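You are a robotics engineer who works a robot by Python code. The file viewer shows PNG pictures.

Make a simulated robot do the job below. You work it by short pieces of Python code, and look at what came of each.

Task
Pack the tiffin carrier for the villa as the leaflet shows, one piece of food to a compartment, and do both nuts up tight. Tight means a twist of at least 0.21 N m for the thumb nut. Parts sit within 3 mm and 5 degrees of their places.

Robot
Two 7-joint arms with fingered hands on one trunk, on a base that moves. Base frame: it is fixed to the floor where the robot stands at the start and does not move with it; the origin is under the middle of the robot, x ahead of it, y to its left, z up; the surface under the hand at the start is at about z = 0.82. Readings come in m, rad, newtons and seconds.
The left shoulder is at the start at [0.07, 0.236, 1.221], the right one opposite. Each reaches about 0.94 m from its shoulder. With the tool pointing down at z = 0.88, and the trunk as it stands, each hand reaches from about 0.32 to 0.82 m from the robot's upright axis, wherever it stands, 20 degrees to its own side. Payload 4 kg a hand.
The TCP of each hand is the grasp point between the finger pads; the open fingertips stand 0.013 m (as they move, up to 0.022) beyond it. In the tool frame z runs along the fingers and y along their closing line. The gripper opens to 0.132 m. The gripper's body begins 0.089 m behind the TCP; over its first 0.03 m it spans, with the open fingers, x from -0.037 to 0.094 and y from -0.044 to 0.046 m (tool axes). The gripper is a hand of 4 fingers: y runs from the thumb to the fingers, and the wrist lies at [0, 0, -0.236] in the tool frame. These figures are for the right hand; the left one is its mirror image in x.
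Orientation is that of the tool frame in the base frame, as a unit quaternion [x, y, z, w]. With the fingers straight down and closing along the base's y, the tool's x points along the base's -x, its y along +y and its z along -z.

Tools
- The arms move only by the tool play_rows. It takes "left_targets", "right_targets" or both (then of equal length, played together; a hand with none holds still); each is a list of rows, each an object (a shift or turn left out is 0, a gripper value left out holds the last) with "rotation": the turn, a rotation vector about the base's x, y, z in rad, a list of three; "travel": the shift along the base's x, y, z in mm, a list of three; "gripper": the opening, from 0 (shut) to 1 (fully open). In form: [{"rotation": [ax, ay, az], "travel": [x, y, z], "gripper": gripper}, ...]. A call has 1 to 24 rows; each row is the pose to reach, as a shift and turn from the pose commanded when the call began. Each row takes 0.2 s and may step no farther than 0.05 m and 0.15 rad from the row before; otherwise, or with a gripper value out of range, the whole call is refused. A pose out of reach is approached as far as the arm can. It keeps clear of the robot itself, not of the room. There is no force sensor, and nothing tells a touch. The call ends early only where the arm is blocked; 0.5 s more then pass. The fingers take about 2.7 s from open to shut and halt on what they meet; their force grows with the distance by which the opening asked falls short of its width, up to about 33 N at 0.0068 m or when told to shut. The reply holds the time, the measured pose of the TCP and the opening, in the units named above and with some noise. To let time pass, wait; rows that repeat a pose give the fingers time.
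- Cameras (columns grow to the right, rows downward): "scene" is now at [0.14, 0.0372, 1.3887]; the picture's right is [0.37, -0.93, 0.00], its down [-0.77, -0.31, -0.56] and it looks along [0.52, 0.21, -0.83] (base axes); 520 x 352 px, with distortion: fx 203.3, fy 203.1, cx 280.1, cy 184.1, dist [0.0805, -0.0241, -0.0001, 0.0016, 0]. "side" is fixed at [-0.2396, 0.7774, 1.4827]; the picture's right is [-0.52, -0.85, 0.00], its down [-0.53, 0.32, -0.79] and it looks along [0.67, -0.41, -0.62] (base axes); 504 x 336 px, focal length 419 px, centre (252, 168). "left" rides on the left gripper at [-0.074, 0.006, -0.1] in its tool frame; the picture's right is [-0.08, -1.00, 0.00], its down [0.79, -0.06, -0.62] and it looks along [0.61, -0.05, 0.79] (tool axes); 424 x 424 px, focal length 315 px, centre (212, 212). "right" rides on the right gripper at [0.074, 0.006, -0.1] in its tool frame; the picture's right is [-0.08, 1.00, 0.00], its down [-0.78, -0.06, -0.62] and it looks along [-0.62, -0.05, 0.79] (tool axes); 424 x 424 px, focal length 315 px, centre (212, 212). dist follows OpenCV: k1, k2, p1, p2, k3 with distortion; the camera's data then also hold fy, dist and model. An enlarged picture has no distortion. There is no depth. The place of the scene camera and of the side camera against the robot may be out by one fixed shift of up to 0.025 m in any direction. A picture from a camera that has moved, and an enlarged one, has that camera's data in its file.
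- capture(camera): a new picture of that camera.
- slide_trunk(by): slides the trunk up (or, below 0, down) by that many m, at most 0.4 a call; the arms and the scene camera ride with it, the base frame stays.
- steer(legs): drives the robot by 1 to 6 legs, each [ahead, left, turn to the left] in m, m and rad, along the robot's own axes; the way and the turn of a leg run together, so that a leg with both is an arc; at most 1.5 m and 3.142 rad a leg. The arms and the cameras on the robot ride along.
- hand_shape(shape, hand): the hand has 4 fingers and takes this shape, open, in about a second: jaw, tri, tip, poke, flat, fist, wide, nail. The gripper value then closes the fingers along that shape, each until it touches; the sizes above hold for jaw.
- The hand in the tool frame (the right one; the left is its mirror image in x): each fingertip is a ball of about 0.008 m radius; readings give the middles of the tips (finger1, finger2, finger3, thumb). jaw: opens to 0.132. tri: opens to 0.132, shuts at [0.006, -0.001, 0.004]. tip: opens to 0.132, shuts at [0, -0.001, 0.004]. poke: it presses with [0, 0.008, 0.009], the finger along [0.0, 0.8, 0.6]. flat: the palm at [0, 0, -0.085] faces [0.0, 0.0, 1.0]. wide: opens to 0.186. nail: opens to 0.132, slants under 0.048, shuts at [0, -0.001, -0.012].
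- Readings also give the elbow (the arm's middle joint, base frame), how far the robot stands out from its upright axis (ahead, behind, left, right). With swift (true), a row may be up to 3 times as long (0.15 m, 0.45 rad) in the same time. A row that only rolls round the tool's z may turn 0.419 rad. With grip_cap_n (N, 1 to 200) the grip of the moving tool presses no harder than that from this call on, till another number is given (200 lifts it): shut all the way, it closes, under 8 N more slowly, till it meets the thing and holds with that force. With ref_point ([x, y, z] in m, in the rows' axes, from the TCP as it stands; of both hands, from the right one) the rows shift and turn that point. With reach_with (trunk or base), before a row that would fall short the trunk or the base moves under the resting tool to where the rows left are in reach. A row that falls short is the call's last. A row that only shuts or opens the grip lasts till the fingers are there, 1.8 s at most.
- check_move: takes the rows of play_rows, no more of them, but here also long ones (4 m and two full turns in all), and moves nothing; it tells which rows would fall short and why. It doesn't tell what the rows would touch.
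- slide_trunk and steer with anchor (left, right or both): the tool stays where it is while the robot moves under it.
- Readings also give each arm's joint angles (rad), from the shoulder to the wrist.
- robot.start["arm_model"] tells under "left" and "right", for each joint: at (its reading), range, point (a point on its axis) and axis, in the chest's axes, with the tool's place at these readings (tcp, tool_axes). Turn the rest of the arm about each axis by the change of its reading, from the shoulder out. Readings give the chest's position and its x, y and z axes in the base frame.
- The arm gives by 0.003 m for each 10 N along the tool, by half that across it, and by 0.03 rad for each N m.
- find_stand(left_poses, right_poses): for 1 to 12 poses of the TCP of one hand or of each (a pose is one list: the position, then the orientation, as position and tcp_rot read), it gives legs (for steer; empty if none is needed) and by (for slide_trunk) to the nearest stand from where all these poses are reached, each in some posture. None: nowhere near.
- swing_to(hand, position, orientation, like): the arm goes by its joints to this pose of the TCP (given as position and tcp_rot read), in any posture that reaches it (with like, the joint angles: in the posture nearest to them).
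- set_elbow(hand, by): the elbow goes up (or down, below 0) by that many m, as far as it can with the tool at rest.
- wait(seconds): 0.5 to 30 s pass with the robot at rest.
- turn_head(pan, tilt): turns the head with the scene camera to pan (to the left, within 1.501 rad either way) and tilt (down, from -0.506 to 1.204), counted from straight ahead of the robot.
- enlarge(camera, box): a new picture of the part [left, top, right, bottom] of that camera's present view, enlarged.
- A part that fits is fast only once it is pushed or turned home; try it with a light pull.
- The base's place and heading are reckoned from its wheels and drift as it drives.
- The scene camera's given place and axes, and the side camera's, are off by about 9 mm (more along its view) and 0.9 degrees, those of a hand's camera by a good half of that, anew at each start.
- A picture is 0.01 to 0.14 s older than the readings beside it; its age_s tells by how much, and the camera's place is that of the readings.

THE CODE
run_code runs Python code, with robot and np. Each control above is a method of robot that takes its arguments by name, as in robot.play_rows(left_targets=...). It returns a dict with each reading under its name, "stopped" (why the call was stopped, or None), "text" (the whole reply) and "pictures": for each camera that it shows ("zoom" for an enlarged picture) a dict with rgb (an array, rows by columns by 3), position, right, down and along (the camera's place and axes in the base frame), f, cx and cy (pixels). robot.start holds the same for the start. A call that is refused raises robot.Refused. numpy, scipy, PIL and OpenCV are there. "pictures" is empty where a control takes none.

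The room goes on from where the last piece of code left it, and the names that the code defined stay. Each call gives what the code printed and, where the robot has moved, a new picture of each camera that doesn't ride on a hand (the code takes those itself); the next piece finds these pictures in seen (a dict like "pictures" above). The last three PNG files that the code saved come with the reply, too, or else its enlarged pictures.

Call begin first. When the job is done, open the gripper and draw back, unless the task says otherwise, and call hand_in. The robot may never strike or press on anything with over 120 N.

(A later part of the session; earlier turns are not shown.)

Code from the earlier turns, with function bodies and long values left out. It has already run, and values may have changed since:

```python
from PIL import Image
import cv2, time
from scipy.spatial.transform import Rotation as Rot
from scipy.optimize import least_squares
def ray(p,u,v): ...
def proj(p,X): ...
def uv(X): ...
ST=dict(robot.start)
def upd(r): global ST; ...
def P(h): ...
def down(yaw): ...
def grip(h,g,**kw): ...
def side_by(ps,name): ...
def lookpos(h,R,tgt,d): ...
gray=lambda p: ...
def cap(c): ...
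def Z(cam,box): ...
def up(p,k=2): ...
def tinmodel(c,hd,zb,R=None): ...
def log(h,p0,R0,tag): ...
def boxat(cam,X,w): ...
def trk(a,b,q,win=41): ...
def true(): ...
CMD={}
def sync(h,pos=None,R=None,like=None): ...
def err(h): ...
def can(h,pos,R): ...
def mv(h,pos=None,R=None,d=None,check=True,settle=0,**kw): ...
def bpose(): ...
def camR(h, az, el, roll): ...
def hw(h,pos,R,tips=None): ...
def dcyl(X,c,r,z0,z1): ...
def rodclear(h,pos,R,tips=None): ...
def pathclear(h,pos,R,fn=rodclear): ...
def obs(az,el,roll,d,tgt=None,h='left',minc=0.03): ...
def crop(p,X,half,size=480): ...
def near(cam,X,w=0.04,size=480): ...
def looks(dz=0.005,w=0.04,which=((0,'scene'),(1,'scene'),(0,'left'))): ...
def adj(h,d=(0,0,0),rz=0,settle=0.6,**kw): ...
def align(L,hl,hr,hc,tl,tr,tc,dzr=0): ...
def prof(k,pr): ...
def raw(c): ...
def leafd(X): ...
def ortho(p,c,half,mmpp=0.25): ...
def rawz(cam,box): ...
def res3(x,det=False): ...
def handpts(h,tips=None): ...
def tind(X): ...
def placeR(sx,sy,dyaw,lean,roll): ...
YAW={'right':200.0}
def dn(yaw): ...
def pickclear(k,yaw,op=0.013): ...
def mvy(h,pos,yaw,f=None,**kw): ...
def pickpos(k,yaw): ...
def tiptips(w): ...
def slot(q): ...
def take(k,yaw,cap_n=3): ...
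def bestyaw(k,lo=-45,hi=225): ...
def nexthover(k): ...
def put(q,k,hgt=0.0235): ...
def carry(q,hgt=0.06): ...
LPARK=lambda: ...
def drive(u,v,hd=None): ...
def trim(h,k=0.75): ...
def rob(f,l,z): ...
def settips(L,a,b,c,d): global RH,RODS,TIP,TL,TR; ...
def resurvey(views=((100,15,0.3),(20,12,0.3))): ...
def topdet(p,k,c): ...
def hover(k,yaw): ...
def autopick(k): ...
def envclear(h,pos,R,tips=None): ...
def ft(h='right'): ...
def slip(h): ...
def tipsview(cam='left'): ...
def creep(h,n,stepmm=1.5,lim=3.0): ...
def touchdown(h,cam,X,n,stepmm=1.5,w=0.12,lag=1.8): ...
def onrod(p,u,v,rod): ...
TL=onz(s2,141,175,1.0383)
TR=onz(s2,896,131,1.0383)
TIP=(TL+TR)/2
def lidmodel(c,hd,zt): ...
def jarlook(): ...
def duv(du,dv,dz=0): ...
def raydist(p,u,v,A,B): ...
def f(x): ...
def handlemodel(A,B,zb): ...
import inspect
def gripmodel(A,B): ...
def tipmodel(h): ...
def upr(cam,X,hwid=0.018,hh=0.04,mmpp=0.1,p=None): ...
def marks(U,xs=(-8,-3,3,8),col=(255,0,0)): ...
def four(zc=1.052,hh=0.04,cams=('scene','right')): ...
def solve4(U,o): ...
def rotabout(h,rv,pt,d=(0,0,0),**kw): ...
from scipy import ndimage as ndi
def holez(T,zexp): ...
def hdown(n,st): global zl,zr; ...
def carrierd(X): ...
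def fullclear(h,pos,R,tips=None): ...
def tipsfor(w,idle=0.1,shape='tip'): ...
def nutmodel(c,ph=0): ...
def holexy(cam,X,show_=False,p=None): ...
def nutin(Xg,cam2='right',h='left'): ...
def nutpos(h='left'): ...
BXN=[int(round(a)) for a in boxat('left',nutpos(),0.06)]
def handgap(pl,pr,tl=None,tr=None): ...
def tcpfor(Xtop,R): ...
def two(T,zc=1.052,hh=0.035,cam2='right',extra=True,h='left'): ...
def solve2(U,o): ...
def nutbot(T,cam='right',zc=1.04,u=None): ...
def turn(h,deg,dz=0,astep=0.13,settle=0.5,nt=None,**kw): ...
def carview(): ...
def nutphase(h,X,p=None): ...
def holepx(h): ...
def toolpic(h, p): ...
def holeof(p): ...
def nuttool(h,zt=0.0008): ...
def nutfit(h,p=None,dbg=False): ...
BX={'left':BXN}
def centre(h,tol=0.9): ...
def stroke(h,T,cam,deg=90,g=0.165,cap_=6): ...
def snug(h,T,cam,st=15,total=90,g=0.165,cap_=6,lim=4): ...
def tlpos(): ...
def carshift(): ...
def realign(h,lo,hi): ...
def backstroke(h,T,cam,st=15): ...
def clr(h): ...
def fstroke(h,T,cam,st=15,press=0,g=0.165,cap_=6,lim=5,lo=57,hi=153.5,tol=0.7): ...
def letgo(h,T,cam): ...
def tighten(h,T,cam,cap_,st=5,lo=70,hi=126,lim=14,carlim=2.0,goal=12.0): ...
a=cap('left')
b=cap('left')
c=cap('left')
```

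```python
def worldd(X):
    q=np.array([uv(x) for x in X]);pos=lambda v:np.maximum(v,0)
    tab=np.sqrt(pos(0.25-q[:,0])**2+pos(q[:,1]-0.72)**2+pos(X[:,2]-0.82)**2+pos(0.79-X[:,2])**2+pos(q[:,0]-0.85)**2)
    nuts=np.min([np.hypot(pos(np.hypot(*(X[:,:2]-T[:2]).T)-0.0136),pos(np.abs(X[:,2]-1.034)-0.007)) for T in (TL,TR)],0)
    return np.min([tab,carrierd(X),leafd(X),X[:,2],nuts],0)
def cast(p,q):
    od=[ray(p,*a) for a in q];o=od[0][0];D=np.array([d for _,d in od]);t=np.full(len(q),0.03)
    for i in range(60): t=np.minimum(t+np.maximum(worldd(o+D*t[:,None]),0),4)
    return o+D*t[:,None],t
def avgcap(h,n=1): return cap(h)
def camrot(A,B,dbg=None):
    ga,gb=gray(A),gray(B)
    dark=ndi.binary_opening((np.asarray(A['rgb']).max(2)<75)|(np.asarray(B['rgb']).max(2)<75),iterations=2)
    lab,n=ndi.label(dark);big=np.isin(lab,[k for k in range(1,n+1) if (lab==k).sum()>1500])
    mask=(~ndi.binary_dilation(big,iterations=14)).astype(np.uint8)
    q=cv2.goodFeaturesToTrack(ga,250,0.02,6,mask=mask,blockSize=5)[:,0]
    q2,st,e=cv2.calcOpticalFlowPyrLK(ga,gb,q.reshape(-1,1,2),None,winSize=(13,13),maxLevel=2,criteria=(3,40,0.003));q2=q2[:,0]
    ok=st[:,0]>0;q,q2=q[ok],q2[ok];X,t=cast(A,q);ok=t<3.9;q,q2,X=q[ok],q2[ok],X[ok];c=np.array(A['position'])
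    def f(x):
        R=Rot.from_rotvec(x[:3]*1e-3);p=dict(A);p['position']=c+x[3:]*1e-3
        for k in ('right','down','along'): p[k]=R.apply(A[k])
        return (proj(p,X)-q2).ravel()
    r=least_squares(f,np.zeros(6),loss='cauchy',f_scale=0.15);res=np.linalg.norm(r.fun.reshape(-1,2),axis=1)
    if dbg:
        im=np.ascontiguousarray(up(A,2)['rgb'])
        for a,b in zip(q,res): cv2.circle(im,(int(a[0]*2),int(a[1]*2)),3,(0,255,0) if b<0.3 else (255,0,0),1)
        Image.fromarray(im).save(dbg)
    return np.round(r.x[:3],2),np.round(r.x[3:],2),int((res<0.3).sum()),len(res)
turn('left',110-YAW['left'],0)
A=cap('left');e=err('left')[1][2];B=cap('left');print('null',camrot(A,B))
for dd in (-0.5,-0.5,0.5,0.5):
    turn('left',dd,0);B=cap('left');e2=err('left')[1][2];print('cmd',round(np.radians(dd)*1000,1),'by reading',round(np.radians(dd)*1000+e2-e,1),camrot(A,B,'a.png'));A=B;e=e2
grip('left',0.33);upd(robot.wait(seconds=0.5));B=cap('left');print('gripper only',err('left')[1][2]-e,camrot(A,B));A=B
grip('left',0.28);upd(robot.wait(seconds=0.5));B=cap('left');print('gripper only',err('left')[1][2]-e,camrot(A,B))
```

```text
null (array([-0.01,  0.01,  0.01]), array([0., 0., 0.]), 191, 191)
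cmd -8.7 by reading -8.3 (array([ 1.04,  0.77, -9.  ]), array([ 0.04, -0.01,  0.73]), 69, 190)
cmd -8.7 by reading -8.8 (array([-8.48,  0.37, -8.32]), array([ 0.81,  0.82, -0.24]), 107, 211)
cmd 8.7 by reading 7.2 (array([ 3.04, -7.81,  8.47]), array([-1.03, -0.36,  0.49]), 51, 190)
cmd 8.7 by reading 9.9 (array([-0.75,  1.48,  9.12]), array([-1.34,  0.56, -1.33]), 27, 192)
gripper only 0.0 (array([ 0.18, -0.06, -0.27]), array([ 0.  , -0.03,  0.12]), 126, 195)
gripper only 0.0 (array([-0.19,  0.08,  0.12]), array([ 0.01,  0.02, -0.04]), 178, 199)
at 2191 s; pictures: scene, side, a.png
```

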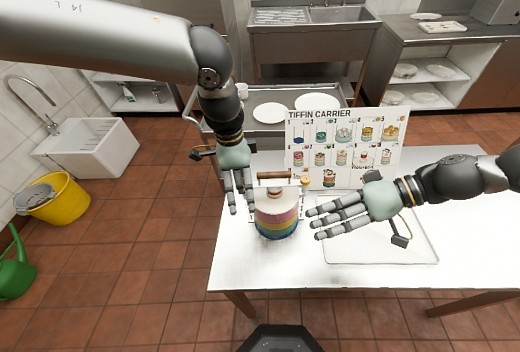

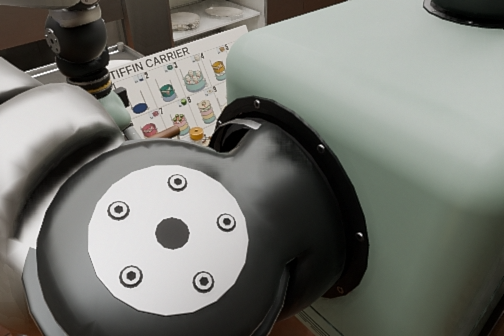

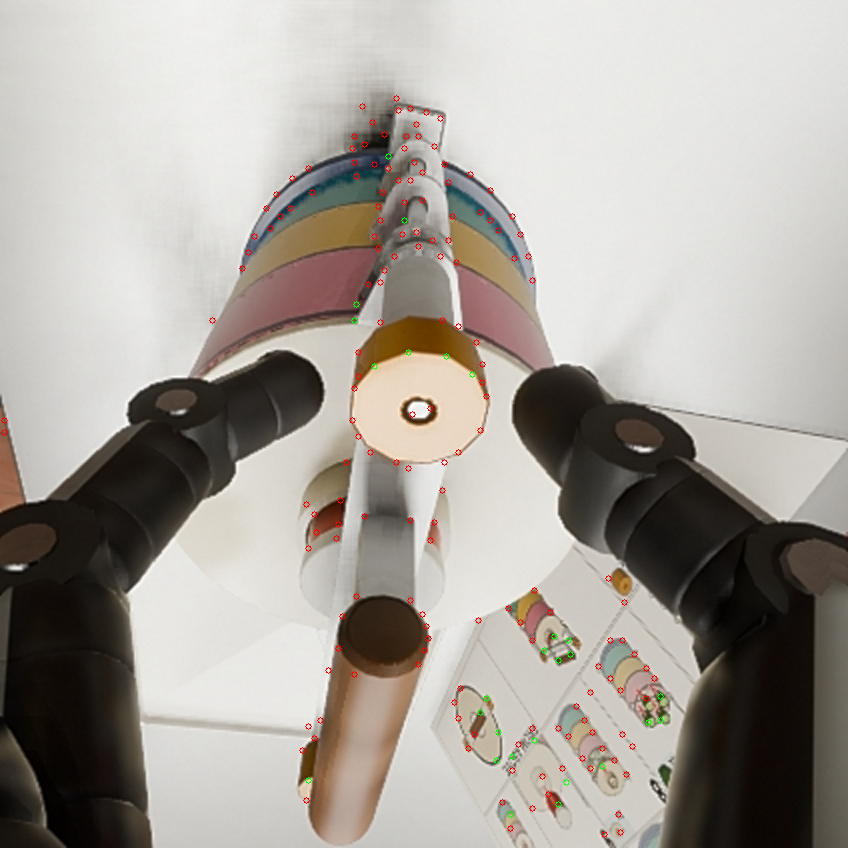

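```python
src=inspect.getsource(camrot).replace("r=least_squares(f,np.zeros(6),loss='cauchy',f_scale=0.15)","r=least_squares(f,np.zeros(6),loss='soft_l1',f_scale=0.2,diff_step=None,x_scale=1.0,jac='3-point');r=least_squares(f,r.x,loss='cauchy',f_scale=0.2,jac='3-point')")
exec(src)
def twist(h,T,cam,cap_,steps,hi=130,wait_=2.0,carlim=2.0,lim=14):
    y=max(realign(h,hi-31,hi));turn(h,y-YAW[h],0);c=centre(h,0.7)
    a=nutfit(h);A0=cap(h)
    grip(h,0.2,grip_cap_n=cap_);grip(h,0.0);upd(robot.wait(seconds=wait_))
    b=nutfit(h);A1=cap(h);print('yaw',round(y,1),c,a,b,ft(h),'w',ST[h+'_grip_width'],'clear',clr(h),'on closing',camrot(A0,A1),carshift());tot=0;last=b[0];done=0
    for st in steps:
        turn(h,-st,0,settle=0);A=cap(h);done+=st;b=nutfit(h);s=carshift();tot+=(b[0]-last+10)%30-10;last=b[0]
        print(done,'lag',round(tot,1),b[1],'car',s[:2],'rz',err(h)[1][2],ft(h)[1::2])
        if tot>lim or np.hypot(*s[:2])>carlim: break
    Zl=Z(h,BX[h]);A2=cap(h)
    grip(h,0.28);upd(robot.wait(seconds=0.5));B=cap(h);o=nutfit(h);r=camrot(A,B,'b.png');r2=camrot(A2,B)
    print('spring-back',r,r2,'-> N m',round(-r[0][2]/30,3),round(-r2[0][2]/30,3));print('nut turned',round(done-((o[0]-a[0]+10)%30-10),1),'car',carshift(),'zb',round(nutbot(T,cam),5))
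    side_by([up(Zl,1.5),up(Z(h,BX[h]),1.5)],'a.png')
twist('left',TL,'right',200,[4,4,4],hi=125)
```

```text
yaw 105.6 ([-0.7, 0.4], 2) (0.1, [0.8, 0.1], 13.3) (-0.1, [1.0, 0.6], 13.37) [[81.0, 3.0], [18.0, 5.0], [85.0, 1.0], [-18.0, 3.0]] w 0.0203 clear 0.0044 on closing (array([-1.14,  2.53,  3.47]), array([ 0.23,  0.08, -0.65]), 87, 164) (-0.1, -0.3, 0.98)
4 lag 2.4 [1.7, 0.8] car (-0.2, -0.2) rz 8.6 [[18.0, 5.0], [-18.0, 3.0]]
8 lag 2.4 [2.0, 0.8] car (-0.2, -0.2) rz 9.0 [[18.0, 5.0], [-18.0, 3.0]]
12 lag 2.9 [1.8, 0.7] car (-0.1, -0.1) rz 5.0 [[18.0, 5.0], [-18.0, 3.0]]
spring-back (array([ 1.01, -1.13, -8.23]), array([0.47, 0.96, 0.29]), 58, 137) (array([ 0.97, -0.46, -7.79]), array([0.53, 0.85, 0.26]), 31, 131) -> N m 0.274 0.26
nut turned 8.6 car (-0.1, -0.2, 0.99) zb 1.02709
at 2204 s; pictures: scene, side, b.png, a.png
```

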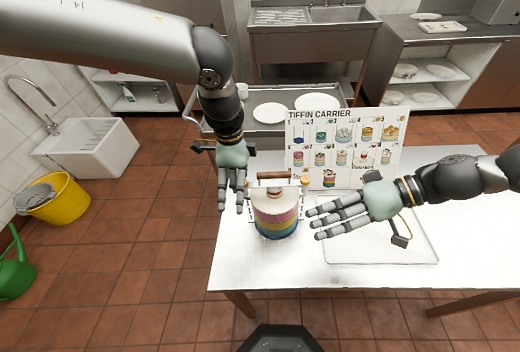

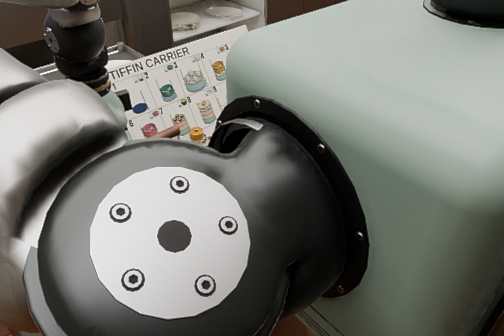

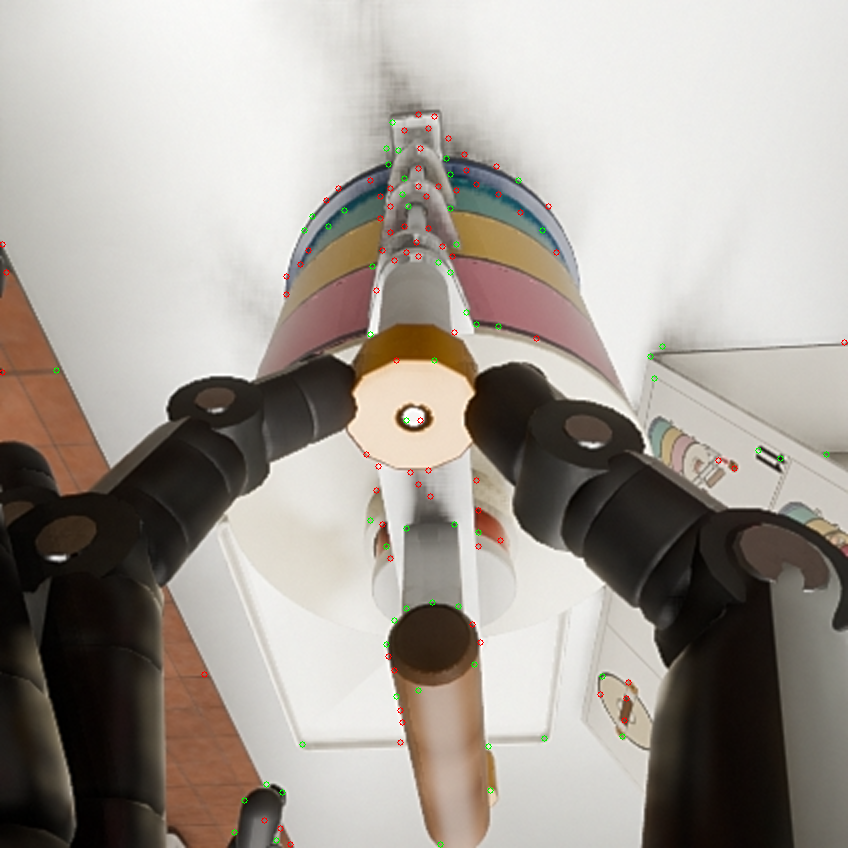

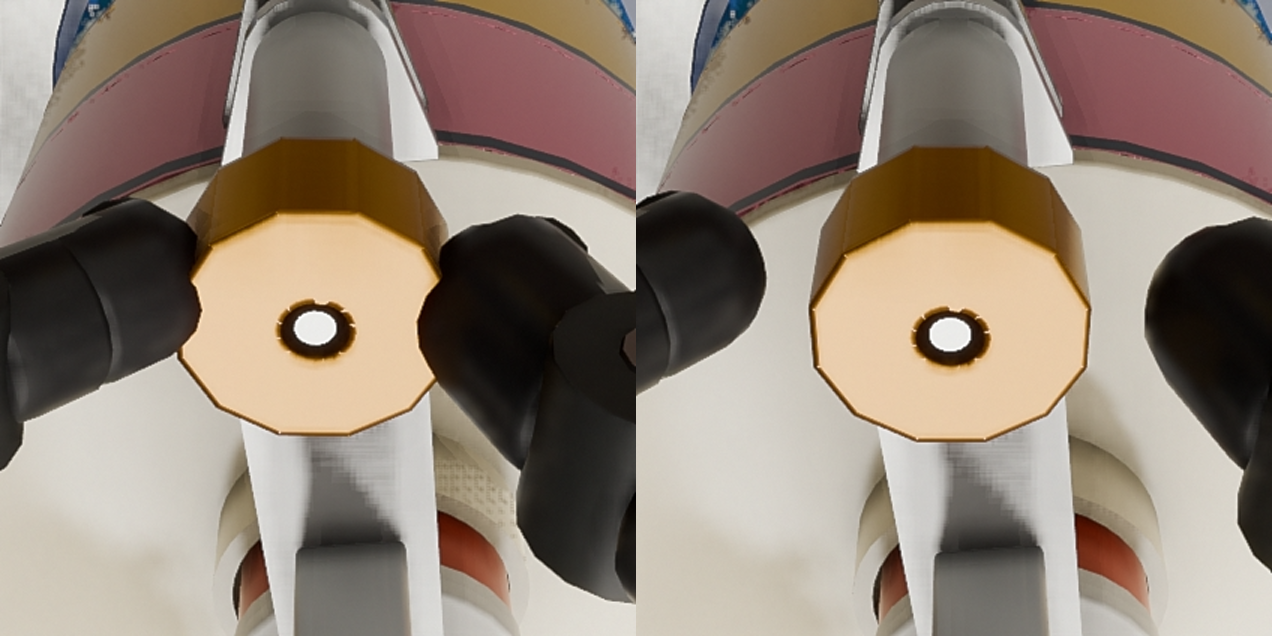

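```python
twist('left',TL,'right',200,[6,6,6,6,6,4],hi=140)
```

```text
yaw 127.1 ([0.1, 0.0], 2) (0.0, [0.1, 0.0], 13.42) (-0.0, [0.7, 0.3], 13.5) [[77.0, 2.0], [20.0, 5.0], [86.0, 1.0], [-21.0, 3.0]] w 0.0252 clear 0.0051 on closing (array([-0.74,  1.49, -0.41]), array([ 0.15,  0.32, -0.54]), 146, 188) (-0.2, -0.3, 0.98)
6 lag 5.9 [0.6, 0.7] car (-0.2, -0.4) rz 1.4 [[19.0, 5.0], [-21.0, 3.0]]
12 lag 11.5 [0.7, 0.6] car (-0.2, -0.3) rz 3.9 [[18.0, 4.0], [-19.0, 2.0]]
18 lag 17.5 [1.1, 0.2] car (-0.1, -0.3) rz 4.8 [[18.0, 4.0], [-19.0, 2.0]]
spring-back (array([ 0.91, -1.19, -4.42]), array([-0.32, -0.29,  0.35]), 99, 172) (array([-0.04, -0.54, -4.  ]), array([-0.28, -0.24,  0.06]), 38, 171) -> N m 0.147 0.133
nut turned 0.0 car (-0.3, -0.2, 0.98) zb 1.02709
at 2215 s; pictures: scene, side, b.png, a.png
```

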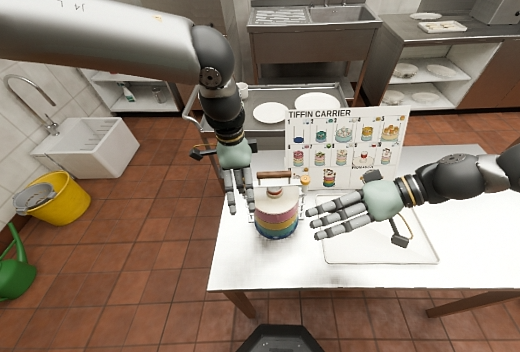

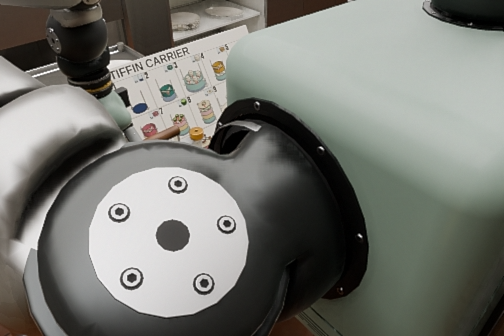

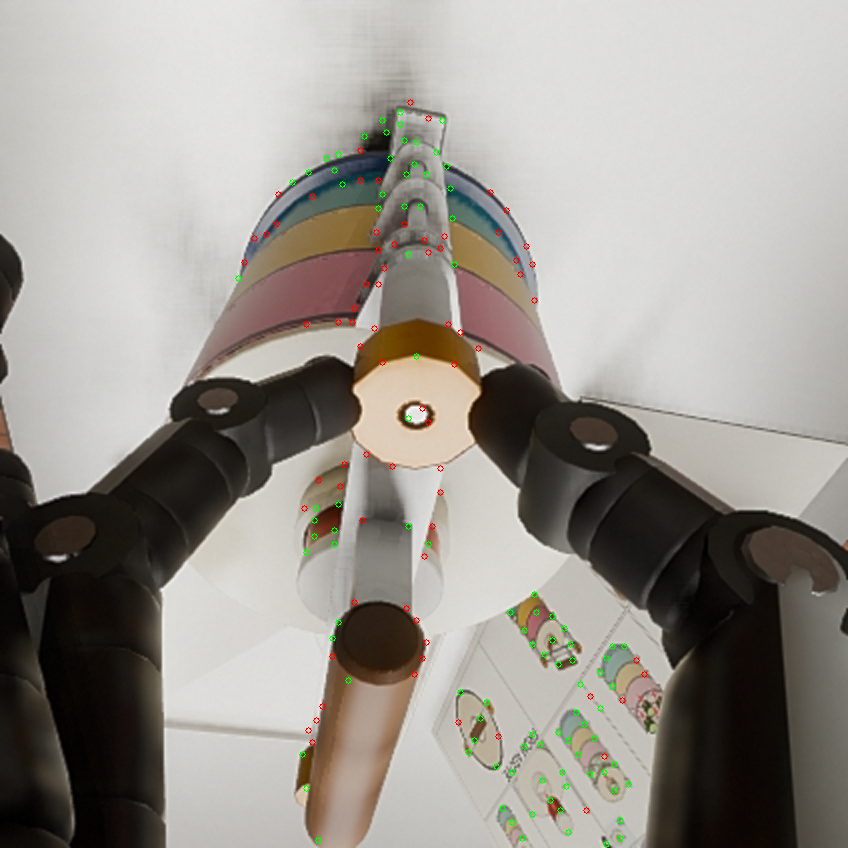

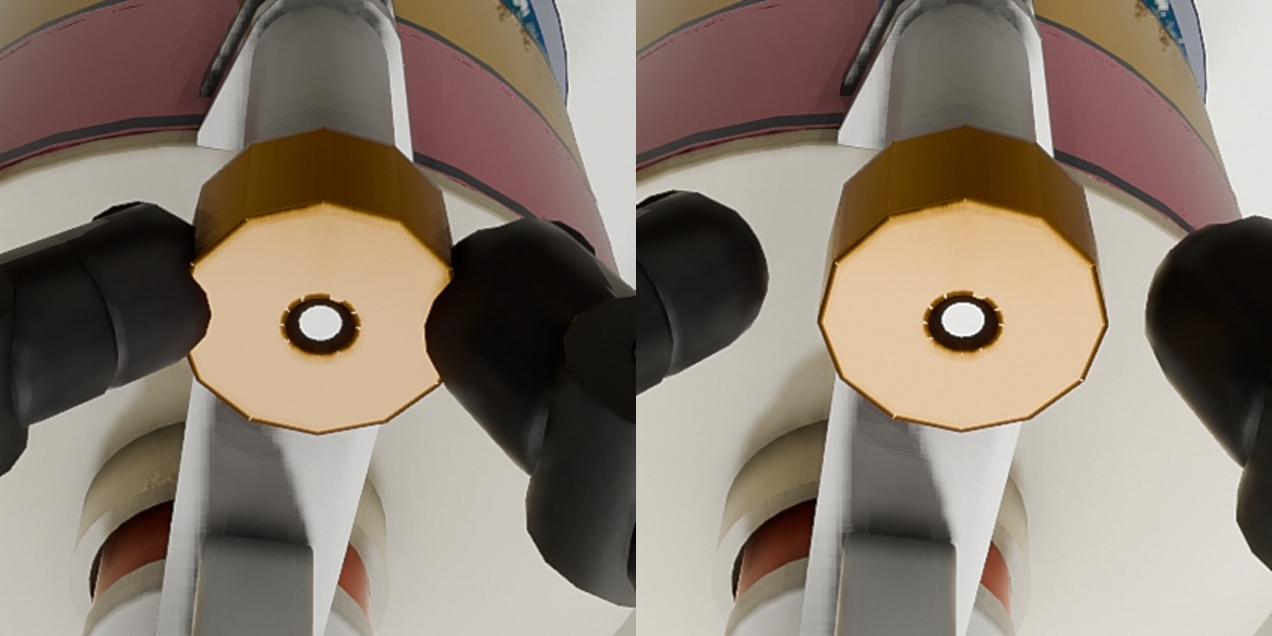

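```python
h='left'
y=max(realign(h,99,130));turn(h,y-YAW[h],0);print(y,centre(h,0.7))
def gap(h):
    p=Z(h,BX[h]);g=np.asarray(p['rgb']).astype(float);dark=(g.max(2)<70)&(np.abs(g[...,0]-g[...,2])<22)
    dark=ndi.binary_opening(dark,iterations=2);rows=dark[150:270]
    l=np.nonzero(rows[:,:175].any(0))[0].max();r=255+np.nonzero(rows[:,255:].any(0))[0].min()
    return int(r-l),int(l),int(r)
ims=[]
for name,seq in [('direct',[0.0]),('via.2',[0.2,0.0]),('again',[0.0,0.0,0.0]),('direct',[0.0])]:
    A0=cap(h)
    for g in seq: grip(h,g,grip_cap_n=200)
    L=[gap(h)]
    for k in range(3): upd(robot.wait(seconds=1));L.append(gap(h))
    print(name,L,ft(h),ST[h+'_grip_width'],camrot(A0,cap(h))[:2]);ims.append(cap(h))
    grip(h,0.28);upd(robot.wait(seconds=0.5))
side_by(ims,'a.png')
```

```text
127.1 ([-0.2, 0.1], 0)
direct [(168, 128, 296), (173, 127, 300), (171, 127, 298), (170, 128, 298)] [[77.0, 4.0], [19.0, 5.0], [77.0, 4.0], [-20.0, 4.0]] 0.0228 (array([-0.57,  0.87, -1.09]), array([ 0.05,  0.34, -0.63]))
via.2 [(175, 126, 301), (168, 126, 294), (168, 126, 294), (168, 126, 294)] [[79.0, 4.0], [19.0, 5.0], [78.0, 4.0], [-20.0, 3.0]] 0.0235 (array([-0.9 ,  1.57, -0.34]), array([ 0.2 ,  0.48, -0.72]))
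again [(171, 127, 298), (171, 125, 296), (170, 126, 296), (169, 126, 295)] [[77.0, 4.0], [18.0, 6.0], [78.0, 3.0], [-20.0, 3.0]] 0.0231 (array([-1.58,  2.41,  0.22]), array([ 0.37,  0.22, -0.51]))
direct [(168, 128, 296), (173, 127, 300), (169, 127, 296), (169, 127, 296)] [[77.0, 3.0], [19.0, 5.0], [88.0, -0.0], [-20.0, 2.0]] 0.0236 (array([-0.93,  1.71, -0.5 ]), array([-0.2 ,  0.04, -0.09]))
at 2246 s; pictures: scene, side, a.png
```

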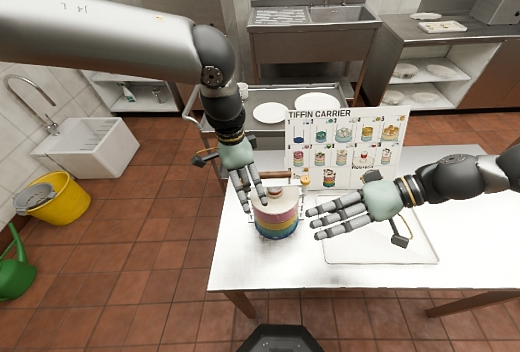

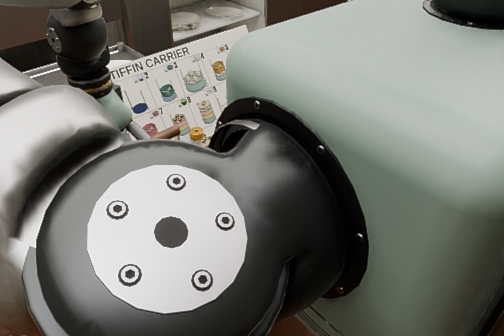

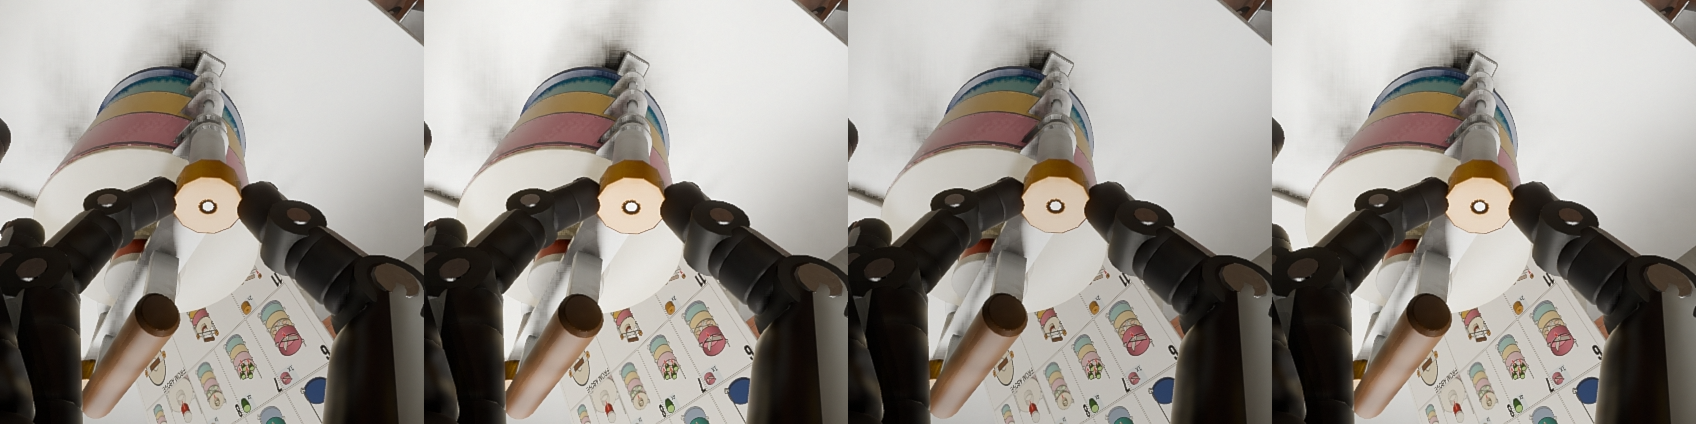

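```python
def twist(h,T,cam,y,steps,cap_=200,wait_=1.5,carlim=2.0,lim=14):
    turn(h,y-YAW[h],0);c=centre(h,0.7)
    a=nutfit(h);A0=cap(h)
    grip(h,0.0,grip_cap_n=cap_);upd(robot.wait(seconds=wait_))
    b=nutfit(h);A1=cap(h);print('yaw',round(y,1),c,a,b,ft(h),'gap',gap(h),'clear',clr(h),'on closing',camrot(A0,A1),carshift());tot=(b[0]-a[0]+15)%30-15;last=b[0];done=0;A=A1
    for st in steps:
        turn(h,-st,0,settle=0);A=cap(h);done+=st;b=nutfit(h);s=carshift();tot+=(b[0]-last+10)%30-10;last=b[0]
        print(done,'lag',round(tot,1),b[1],'car',s[:2],'rz',err(h)[1][2],'gap',gap(h)[0])
        if tot>lim or np.hypot(*s[:2])>carlim: break
    Zl=Z(h,BX[h]);A2=cap(h)
    grip(h,0.28);upd(robot.wait(seconds=0.5));B=cap(h);o=nutfit(h);r=camrot(A,B);r2=camrot(A2,B);tot+=(o[0]-last+15)%30-15
    print('spring-back',r,r2,'-> N m',round(-r[0][2]/30,3),round(-r2[0][2]/30,3));print('nut turned',round(done-tot,1),'car',carshift(),'zb',round(nutbot(T,cam),5))
    side_by([up(Zl,1.5),up(Z(h,BX[h]),1.5)],'a.png');return done-tot
THL=97.6
THL+=twist('left',TL,'right',97.0,[5,5,5,5,5,5]);print(THL)
```

```text
yaw 97.0 ([-0.3, 0.1], 2) (0.0, [-0.3, 0.1], 13.44) (-0.4, [0.3, 0.3], 13.56) [[78.0, 4.0], [18.0, 5.0], [78.0, 4.0], [-19.0, 3.0]] gap (158, 131, 289) clear 0.0039 on closing (array([-0.26,  1.  ,  2.77]), array([-0.08, -0.07, -0.97]), 19, 132) (-0.1, -0.3, 0.99)
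5 lag 2.5 [0.1, 0.2] car (-0.1, -0.3) rz 9.0 gap 159
10 lag 2.4 [-0.2, 0.3] car (-0.1, -0.2) rz 7.1 gap 160
15 lag 2.8 [0.4, 0.5] car (-0.1, -0.4) rz 10.8 gap 149
20 lag 3.0 [0.6, 0.3] car (-0.1, -0.3) rz 8.7 gap 159
25 lag 3.5 [0.3, 0.2] car (0.0, -0.3) rz 7.6 gap 159
30 lag 4.0 [0.3, 0.3] car (-0.1, -0.3) rz 10.0 gap 159
spring-back (array([  0.32,  -0.98, -11.01]), array([-0.35,  0.25,  0.14]), 19, 105) (array([ -0.36,  -0.9 , -11.71]), array([-0.22,  0.42,  0.23]), 28, 120) -> N m 0.367 0.39
nut turned 24.9 car (-0.1, -0.3, 0.98) zb 1.02699
122.5
at 2259 s; pictures: scene, side, a.png
```

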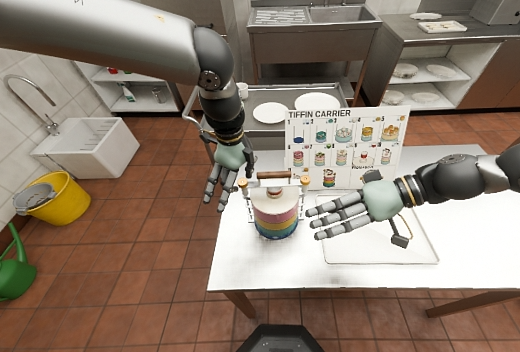

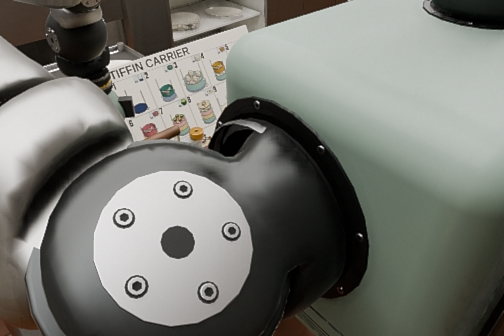

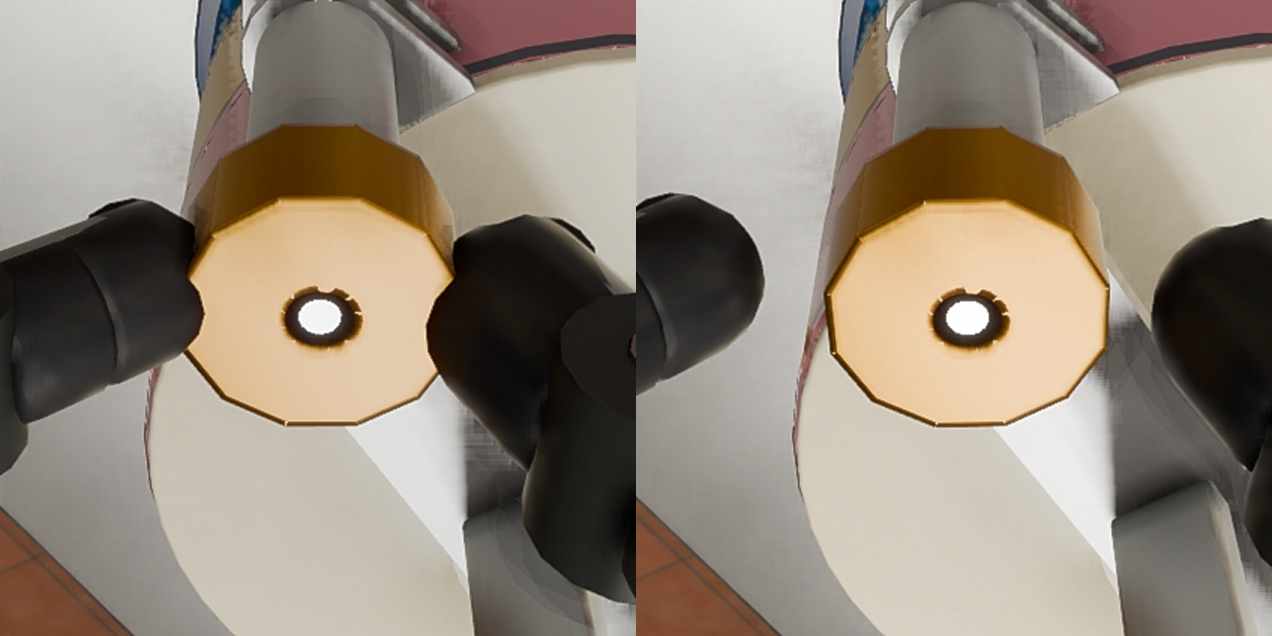

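```python
LPOSE=(P('left').copy(),YAW['left']);print(LPOSE,CMD['left'][0])
print(grip('left',0.33))
turn('left',100-YAW['left'],0)
p=CMD['left'][0]+[0,0,0.085];print(pathclear('left',p,CMD['left'][1],fullclear));mv('left',p,step=0.02)
a=(75,10,45,.36);R=camR('right',*a[:3]);p=lookpos('right',R,TIP+[0,0,0.02],a[3]);print(pathclear('right',p,R,fullclear));mv('right',p,R)
a=(100,8,20,.30);R=camR('right',*a[:3]);p=lookpos('right',R,TR+[0,0,0.003],a[3]);print(pathclear('right',p,R,fullclear));mv('right',p,R,settle=0.6)
U=[upr(c,np.r_[T[:2],1.04],hh=0.025,hwid=0.024) for T in (TL,TR) for c in ('scene','right')]
side_by([marks(u,(-13.6,0,13.6)) for u in U],'a.png');print(round(nutbot(TR),5))
```

```text
(array([0.3672, 0.6748, 1.0411]), 67.0) [0.3703 0.6757 1.0381]
0.044
0.009989220535155562
0.08893198532618715
0.11429067291685813
1.02633
at 2267 s; pictures: scene, side, a.png
```

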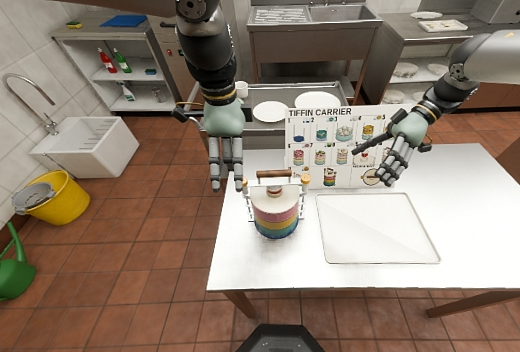

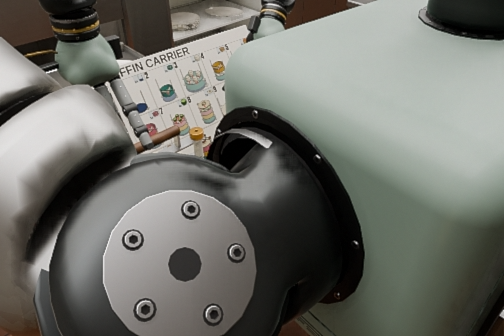

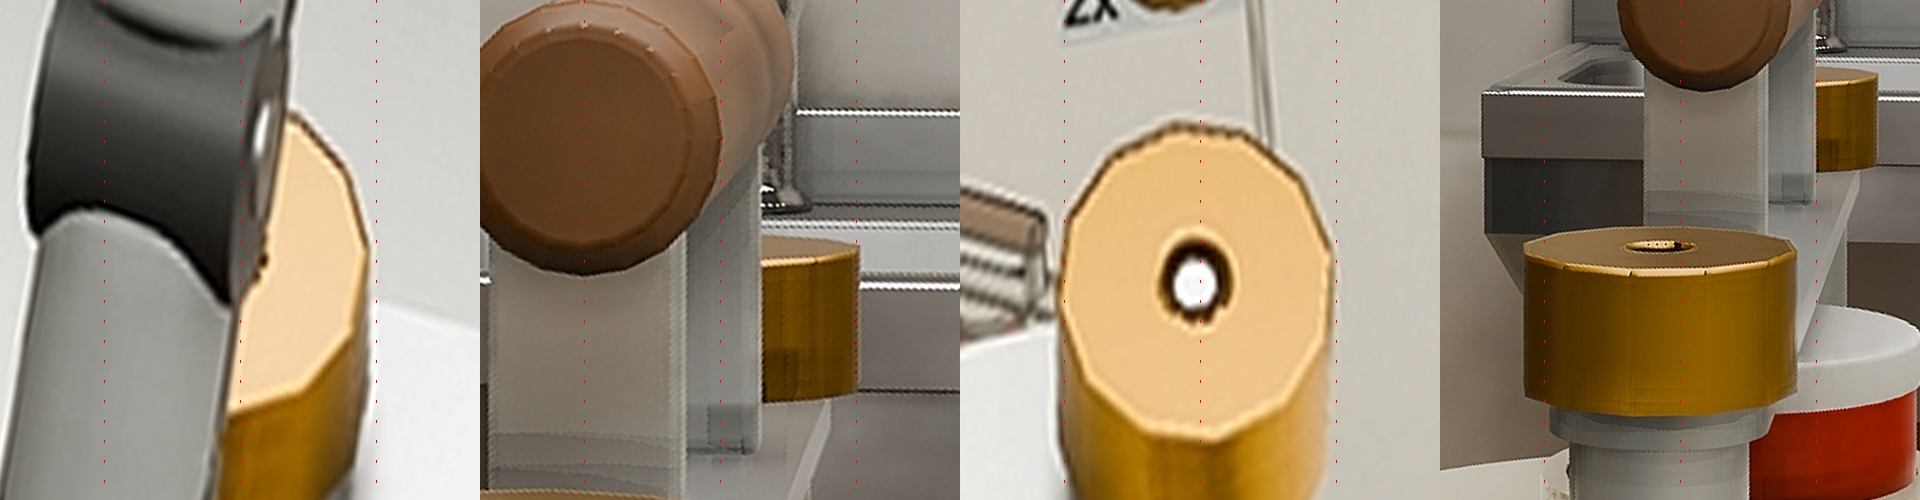

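```python
dd=solve2(U[2:],[0.65,1.2]);TR=TR+np.r_[dd,0]/1000;TL=TL+np.array([-0.0005,0.0005,0]);TIP=(TL+TR)/2;RODS=[TL[:2],TR[:2]];print(TL,TR)
CMD['left']=(CMD['left'][0]+np.array([-0.0012,-0.0008,0.003]),CMD['left'][1]);print(err('left'))
R=down(110);p=tcpfor(np.r_[TR[:2],1.12],R);print(pathclear('left',p,R,fullclear));mvy('left',p,110,step=0.025,settle=0.5);print(err('left'))
p=tcpfor(np.r_[TR[:2],1.058],R);print(pathclear('left',p,R,fullclear));mv('left',p,step=0.015,settle=0.6);print(err('left'));print(trim('left',0.5))
p=tcpfor(np.r_[TR[:2],1.0415],R);print(pathclear('left',p,R,fullclear));mv('left',p,step=0.008,settle=0.6);print(err('left'),nutfit('left'))
WATCH=TL.copy();TL0=tlpos()
side_by([marks(upr('right',np.r_[TR[:2],1.04],hh=0.03,hwid=0.045),(0,)),up(Z('left',BXN),1.5),TL0],'a.png')
```

```text
d [-1.502   0.6465]
[0.3684 0.675  1.038 ] [0.4093 0.5047 1.0379]
(array([-1.8, -0.2, -0.9]), array([4.1, 1.8, 2.4]))
0.04453830018379945
(array([-0.1, -0.4, -0.8]), array([-3.3,  2.3, -3.7]))
0.02497603909893259
(array([ 0.3,  0.7, -0.7]), array([-3.3,  2.3, -3.7]))
[ 0.3  0.7 -0.7]
0.013876223500740106
(array([-0.6,  0.4, -0.3]), array([-3.3,  2.3, -3.7])) (3.8, [-0.2, 0.4], 13.17)
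at 2273 s; pictures: scene, side, a.png
```

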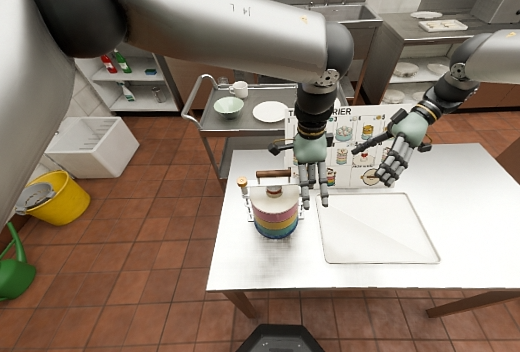

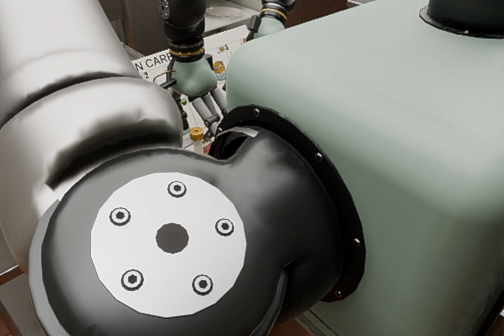

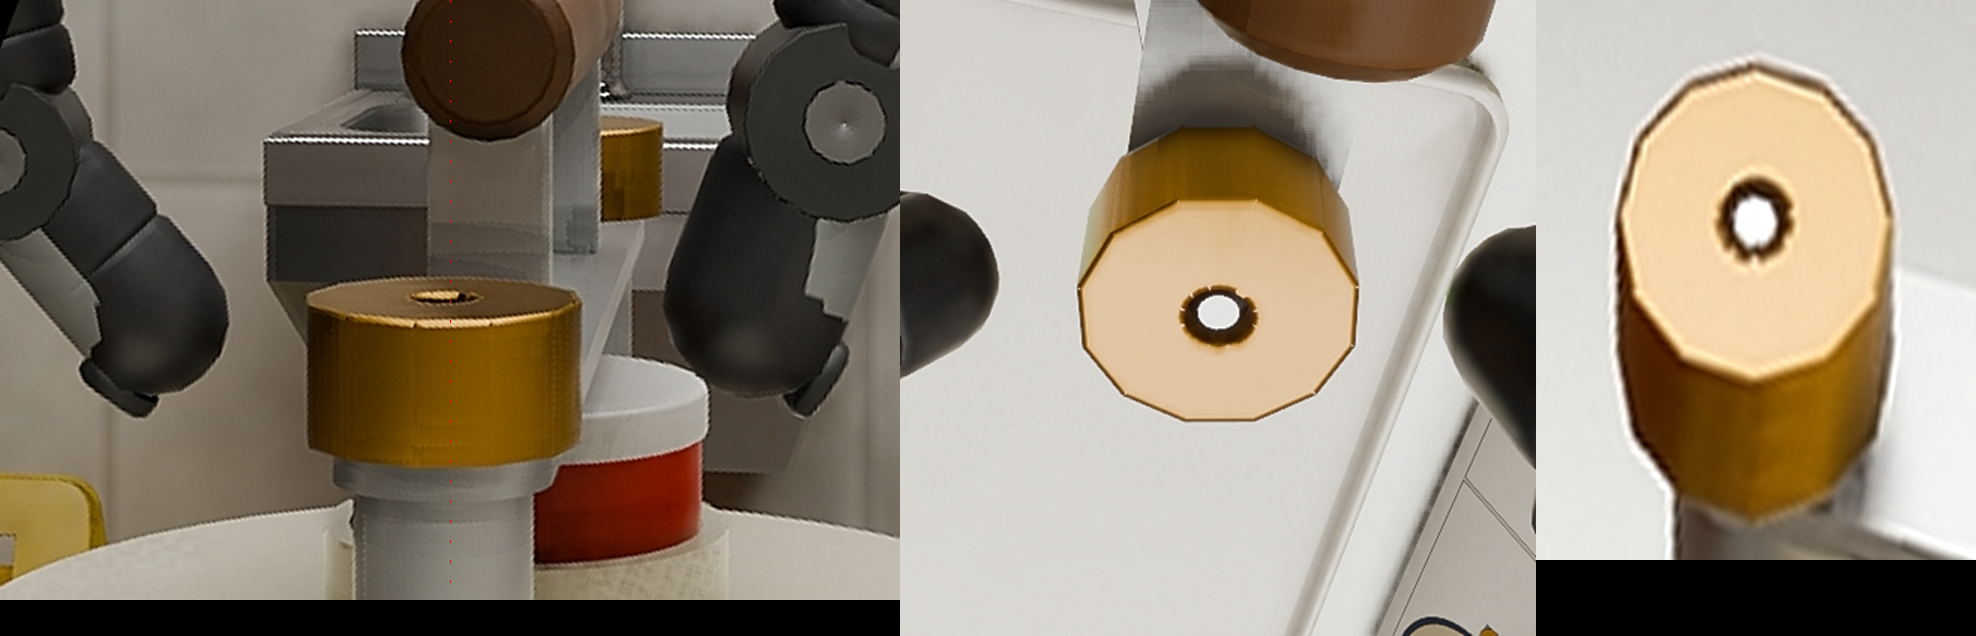

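```python
adj('left',(0,0,-2.7),check=False);grip('left',0.28);print(err('left'),nutfit('left'),clr('left'))
for y in (83.8,113.8,143.8):
    turn('left',y-YAW['left'],0);c=centre('left',0.7);A0=cap('left')
    grip('left',0.0,grip_cap_n=200);upd(robot.wait(seconds=1.5));g1=gap('left');upd(robot.wait(seconds=0.5))
    print(y,c,nutfit('left'),g1,gap('left'),ft('left'),clr('left'),camrot(A0,cap('left')),carshift())
    if y==113.8: im=marks(upr('right',np.r_[TR[:2],1.04],hh=0.03,hwid=0.045),(0,))
    grip('left',0.28);upd(robot.wait(seconds=0.5))
side_by([im],'a.png')
```

```text
(array([ 0.1, -0. ,  1.3]), array([-3.3,  2.3, -3.7])) (4.0, [1.6, 0.1], 13.56) 0.0111
83.8 ([-0.0, -0.2], 1) (-0.3, [0.9, 0.3], 13.93) (172, 123, 295) (175, 122, 297) [[77.0, 4.0], [18.0, 5.0], [77.0, 5.0], [-20.0, 3.0]] 0.0018 (array([-0.18,  1.67,  2.45]), array([ 0.62,  0.09, -0.87]), 48, 102) (-0.1, 0.1, 0.98)
113.8 ([0.3, -0.6], 0) (-0.0, [-0.7, -0.0], 13.8) (175, 124, 299) (176, 124, 300) [[81.0, 2.0], [18.0, 5.0], [79.0, 4.0], [-21.0, 3.0]] 0.003 (array([-1.75,  1.23, -1.82]), array([ 1.12, -1.01, -0.94]), 99, 136) (-0.1, 0.0, 0.99)
143.8 ([-0.4, -0.6], 1) (0.3, [0.2, -0.6], 13.75) (168, 128, 296) (168, 128, 296) [[78.0, 4.0], [18.0, 3.0], [77.0, 4.0], [-19.0, 2.0]] 0.0017 (array([-1.26,  1.35, -2.67]), array([ 0.11,  0.17, -0.6 ]), 99, 198) (0.0, 0.0, 0.98)
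at 2300 s; pictures: scene, side, a.png
```

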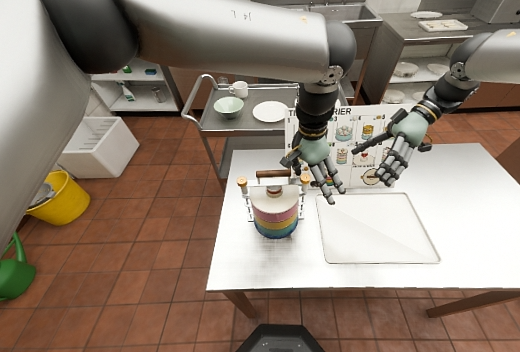

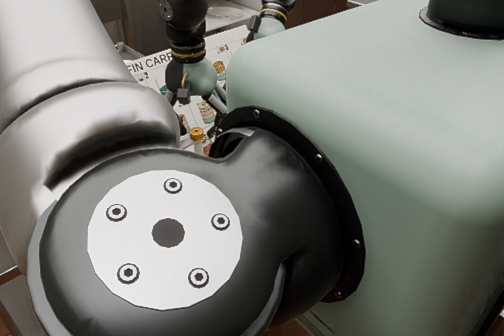

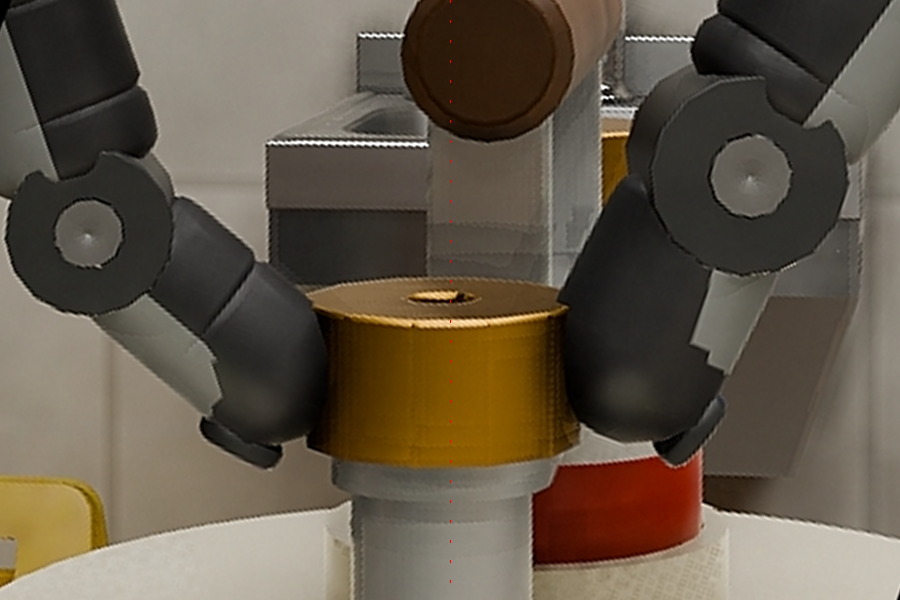

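```python
adj('left',(0,0,1.5),check=False)
THR=twist('left',TR,'right',143.8,[5,5,7,7,7,7,7,7,7,7]);print(THR)
```

```text
Traceback (most recent call last):
  File "code218", line 2, in <module>
    THR=twist('left',TR,'right',143.8,[5,5,7,7,7,7,7,7,7,7]);print(THR)
  File "code214", line 2, in twist
    turn(h,y-YAW[h],0);c=centre(h,0.7)
    ~~~~^^^^^^^^^^^^^^
  File "code178", line 6, in turn
    r=upd(robot.play_rows(**{h+'_targets':rows},**kw))
          ~~~~~~~~~~~~~~~^^^^^^^^^^^^^^^^^^^^^^^^^^^^
Refused: the rows must be a list of 1 to 24 entries
at 2302 s; pictures: scene, side
```

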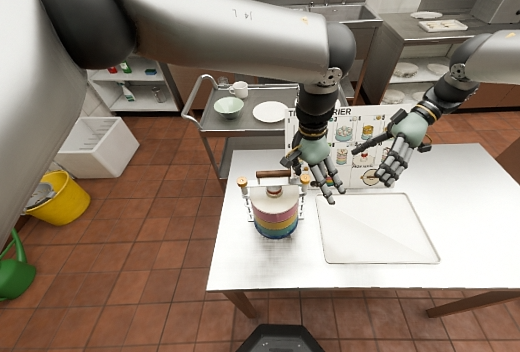

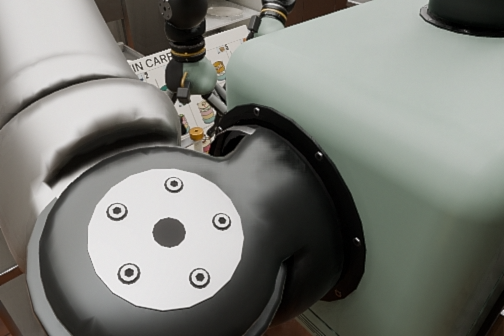

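```python
_turn=turn
def turn(h,deg,*a,**k):
    if abs(deg)>0.05: _turn(h,deg,*a,**k)
THR=twist('left',TR,'right',143.8,[5,5,7,7,7,7,7,7,7,7]);print(THR)
```

```text
yaw 143.8 ([0.6, -0.2], 1) (0.1, [0.5, -0.2], 13.52) (0.7, [1.0, -0.6], 13.6) [[80.0, 3.0], [17.0, 5.0], [78.0, 5.0], [-19.0, 3.0]] gap (162, 133, 295) clear 0.0021 on closing (array([-1.59,  1.76, -2.61]), array([ 0.04,  0.09, -0.58]), 140, 190) (0.0, 0.1, 0.99)
5 lag 4.0 [1.3, -0.4] car (0.0, 0.1) rz 1.5 gap 157
10 lag 5.1 [1.3, -0.2] car (0.1, 0.1) rz 7.1 gap 160
17 lag 5.0 [0.7, 0.1] car (0.0, 0.1) rz 5.7 gap 162
24 lag 5.5 [1.1, -0.5] car (-0.1, 0.0) rz 3.5 gap 160
31 lag 6.1 [1.5, -0.6] car (-0.4, 0.1) rz 6.3 gap 160
38 lag 6.0 [0.7, 0.1] car (0.1, 0.2) rz 5.2 gap 160
45 lag 6.3 [0.6, -0.4] car (-0.1, 0.1) rz 10.6 gap 162
52 lag 6.8 [1.6, -0.2] car (-0.3, 0.2) rz 11.0 gap 161
59 lag 7.5 [1.0, -0.3] car (-0.4, 0.2) rz 10.1 gap 163
66 lag 8.3 [1.4, -0.5] car (-0.3, 0.2) rz 7.5 gap 161
spring-back (array([  1.51,  -5.59, -10.19]), array([0.2 , 0.61, 0.9 ]), 32, 106) (array([ 1.69, -5.7 , -9.96]), array([0.19, 0.49, 0.83]), 32, 107) -> N m 0.34 0.332
nut turned 56.8 car (0.0, 0.1, 0.99) zb 1.0261
56.8
at 2314 s; pictures: scene, side, a.png
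```

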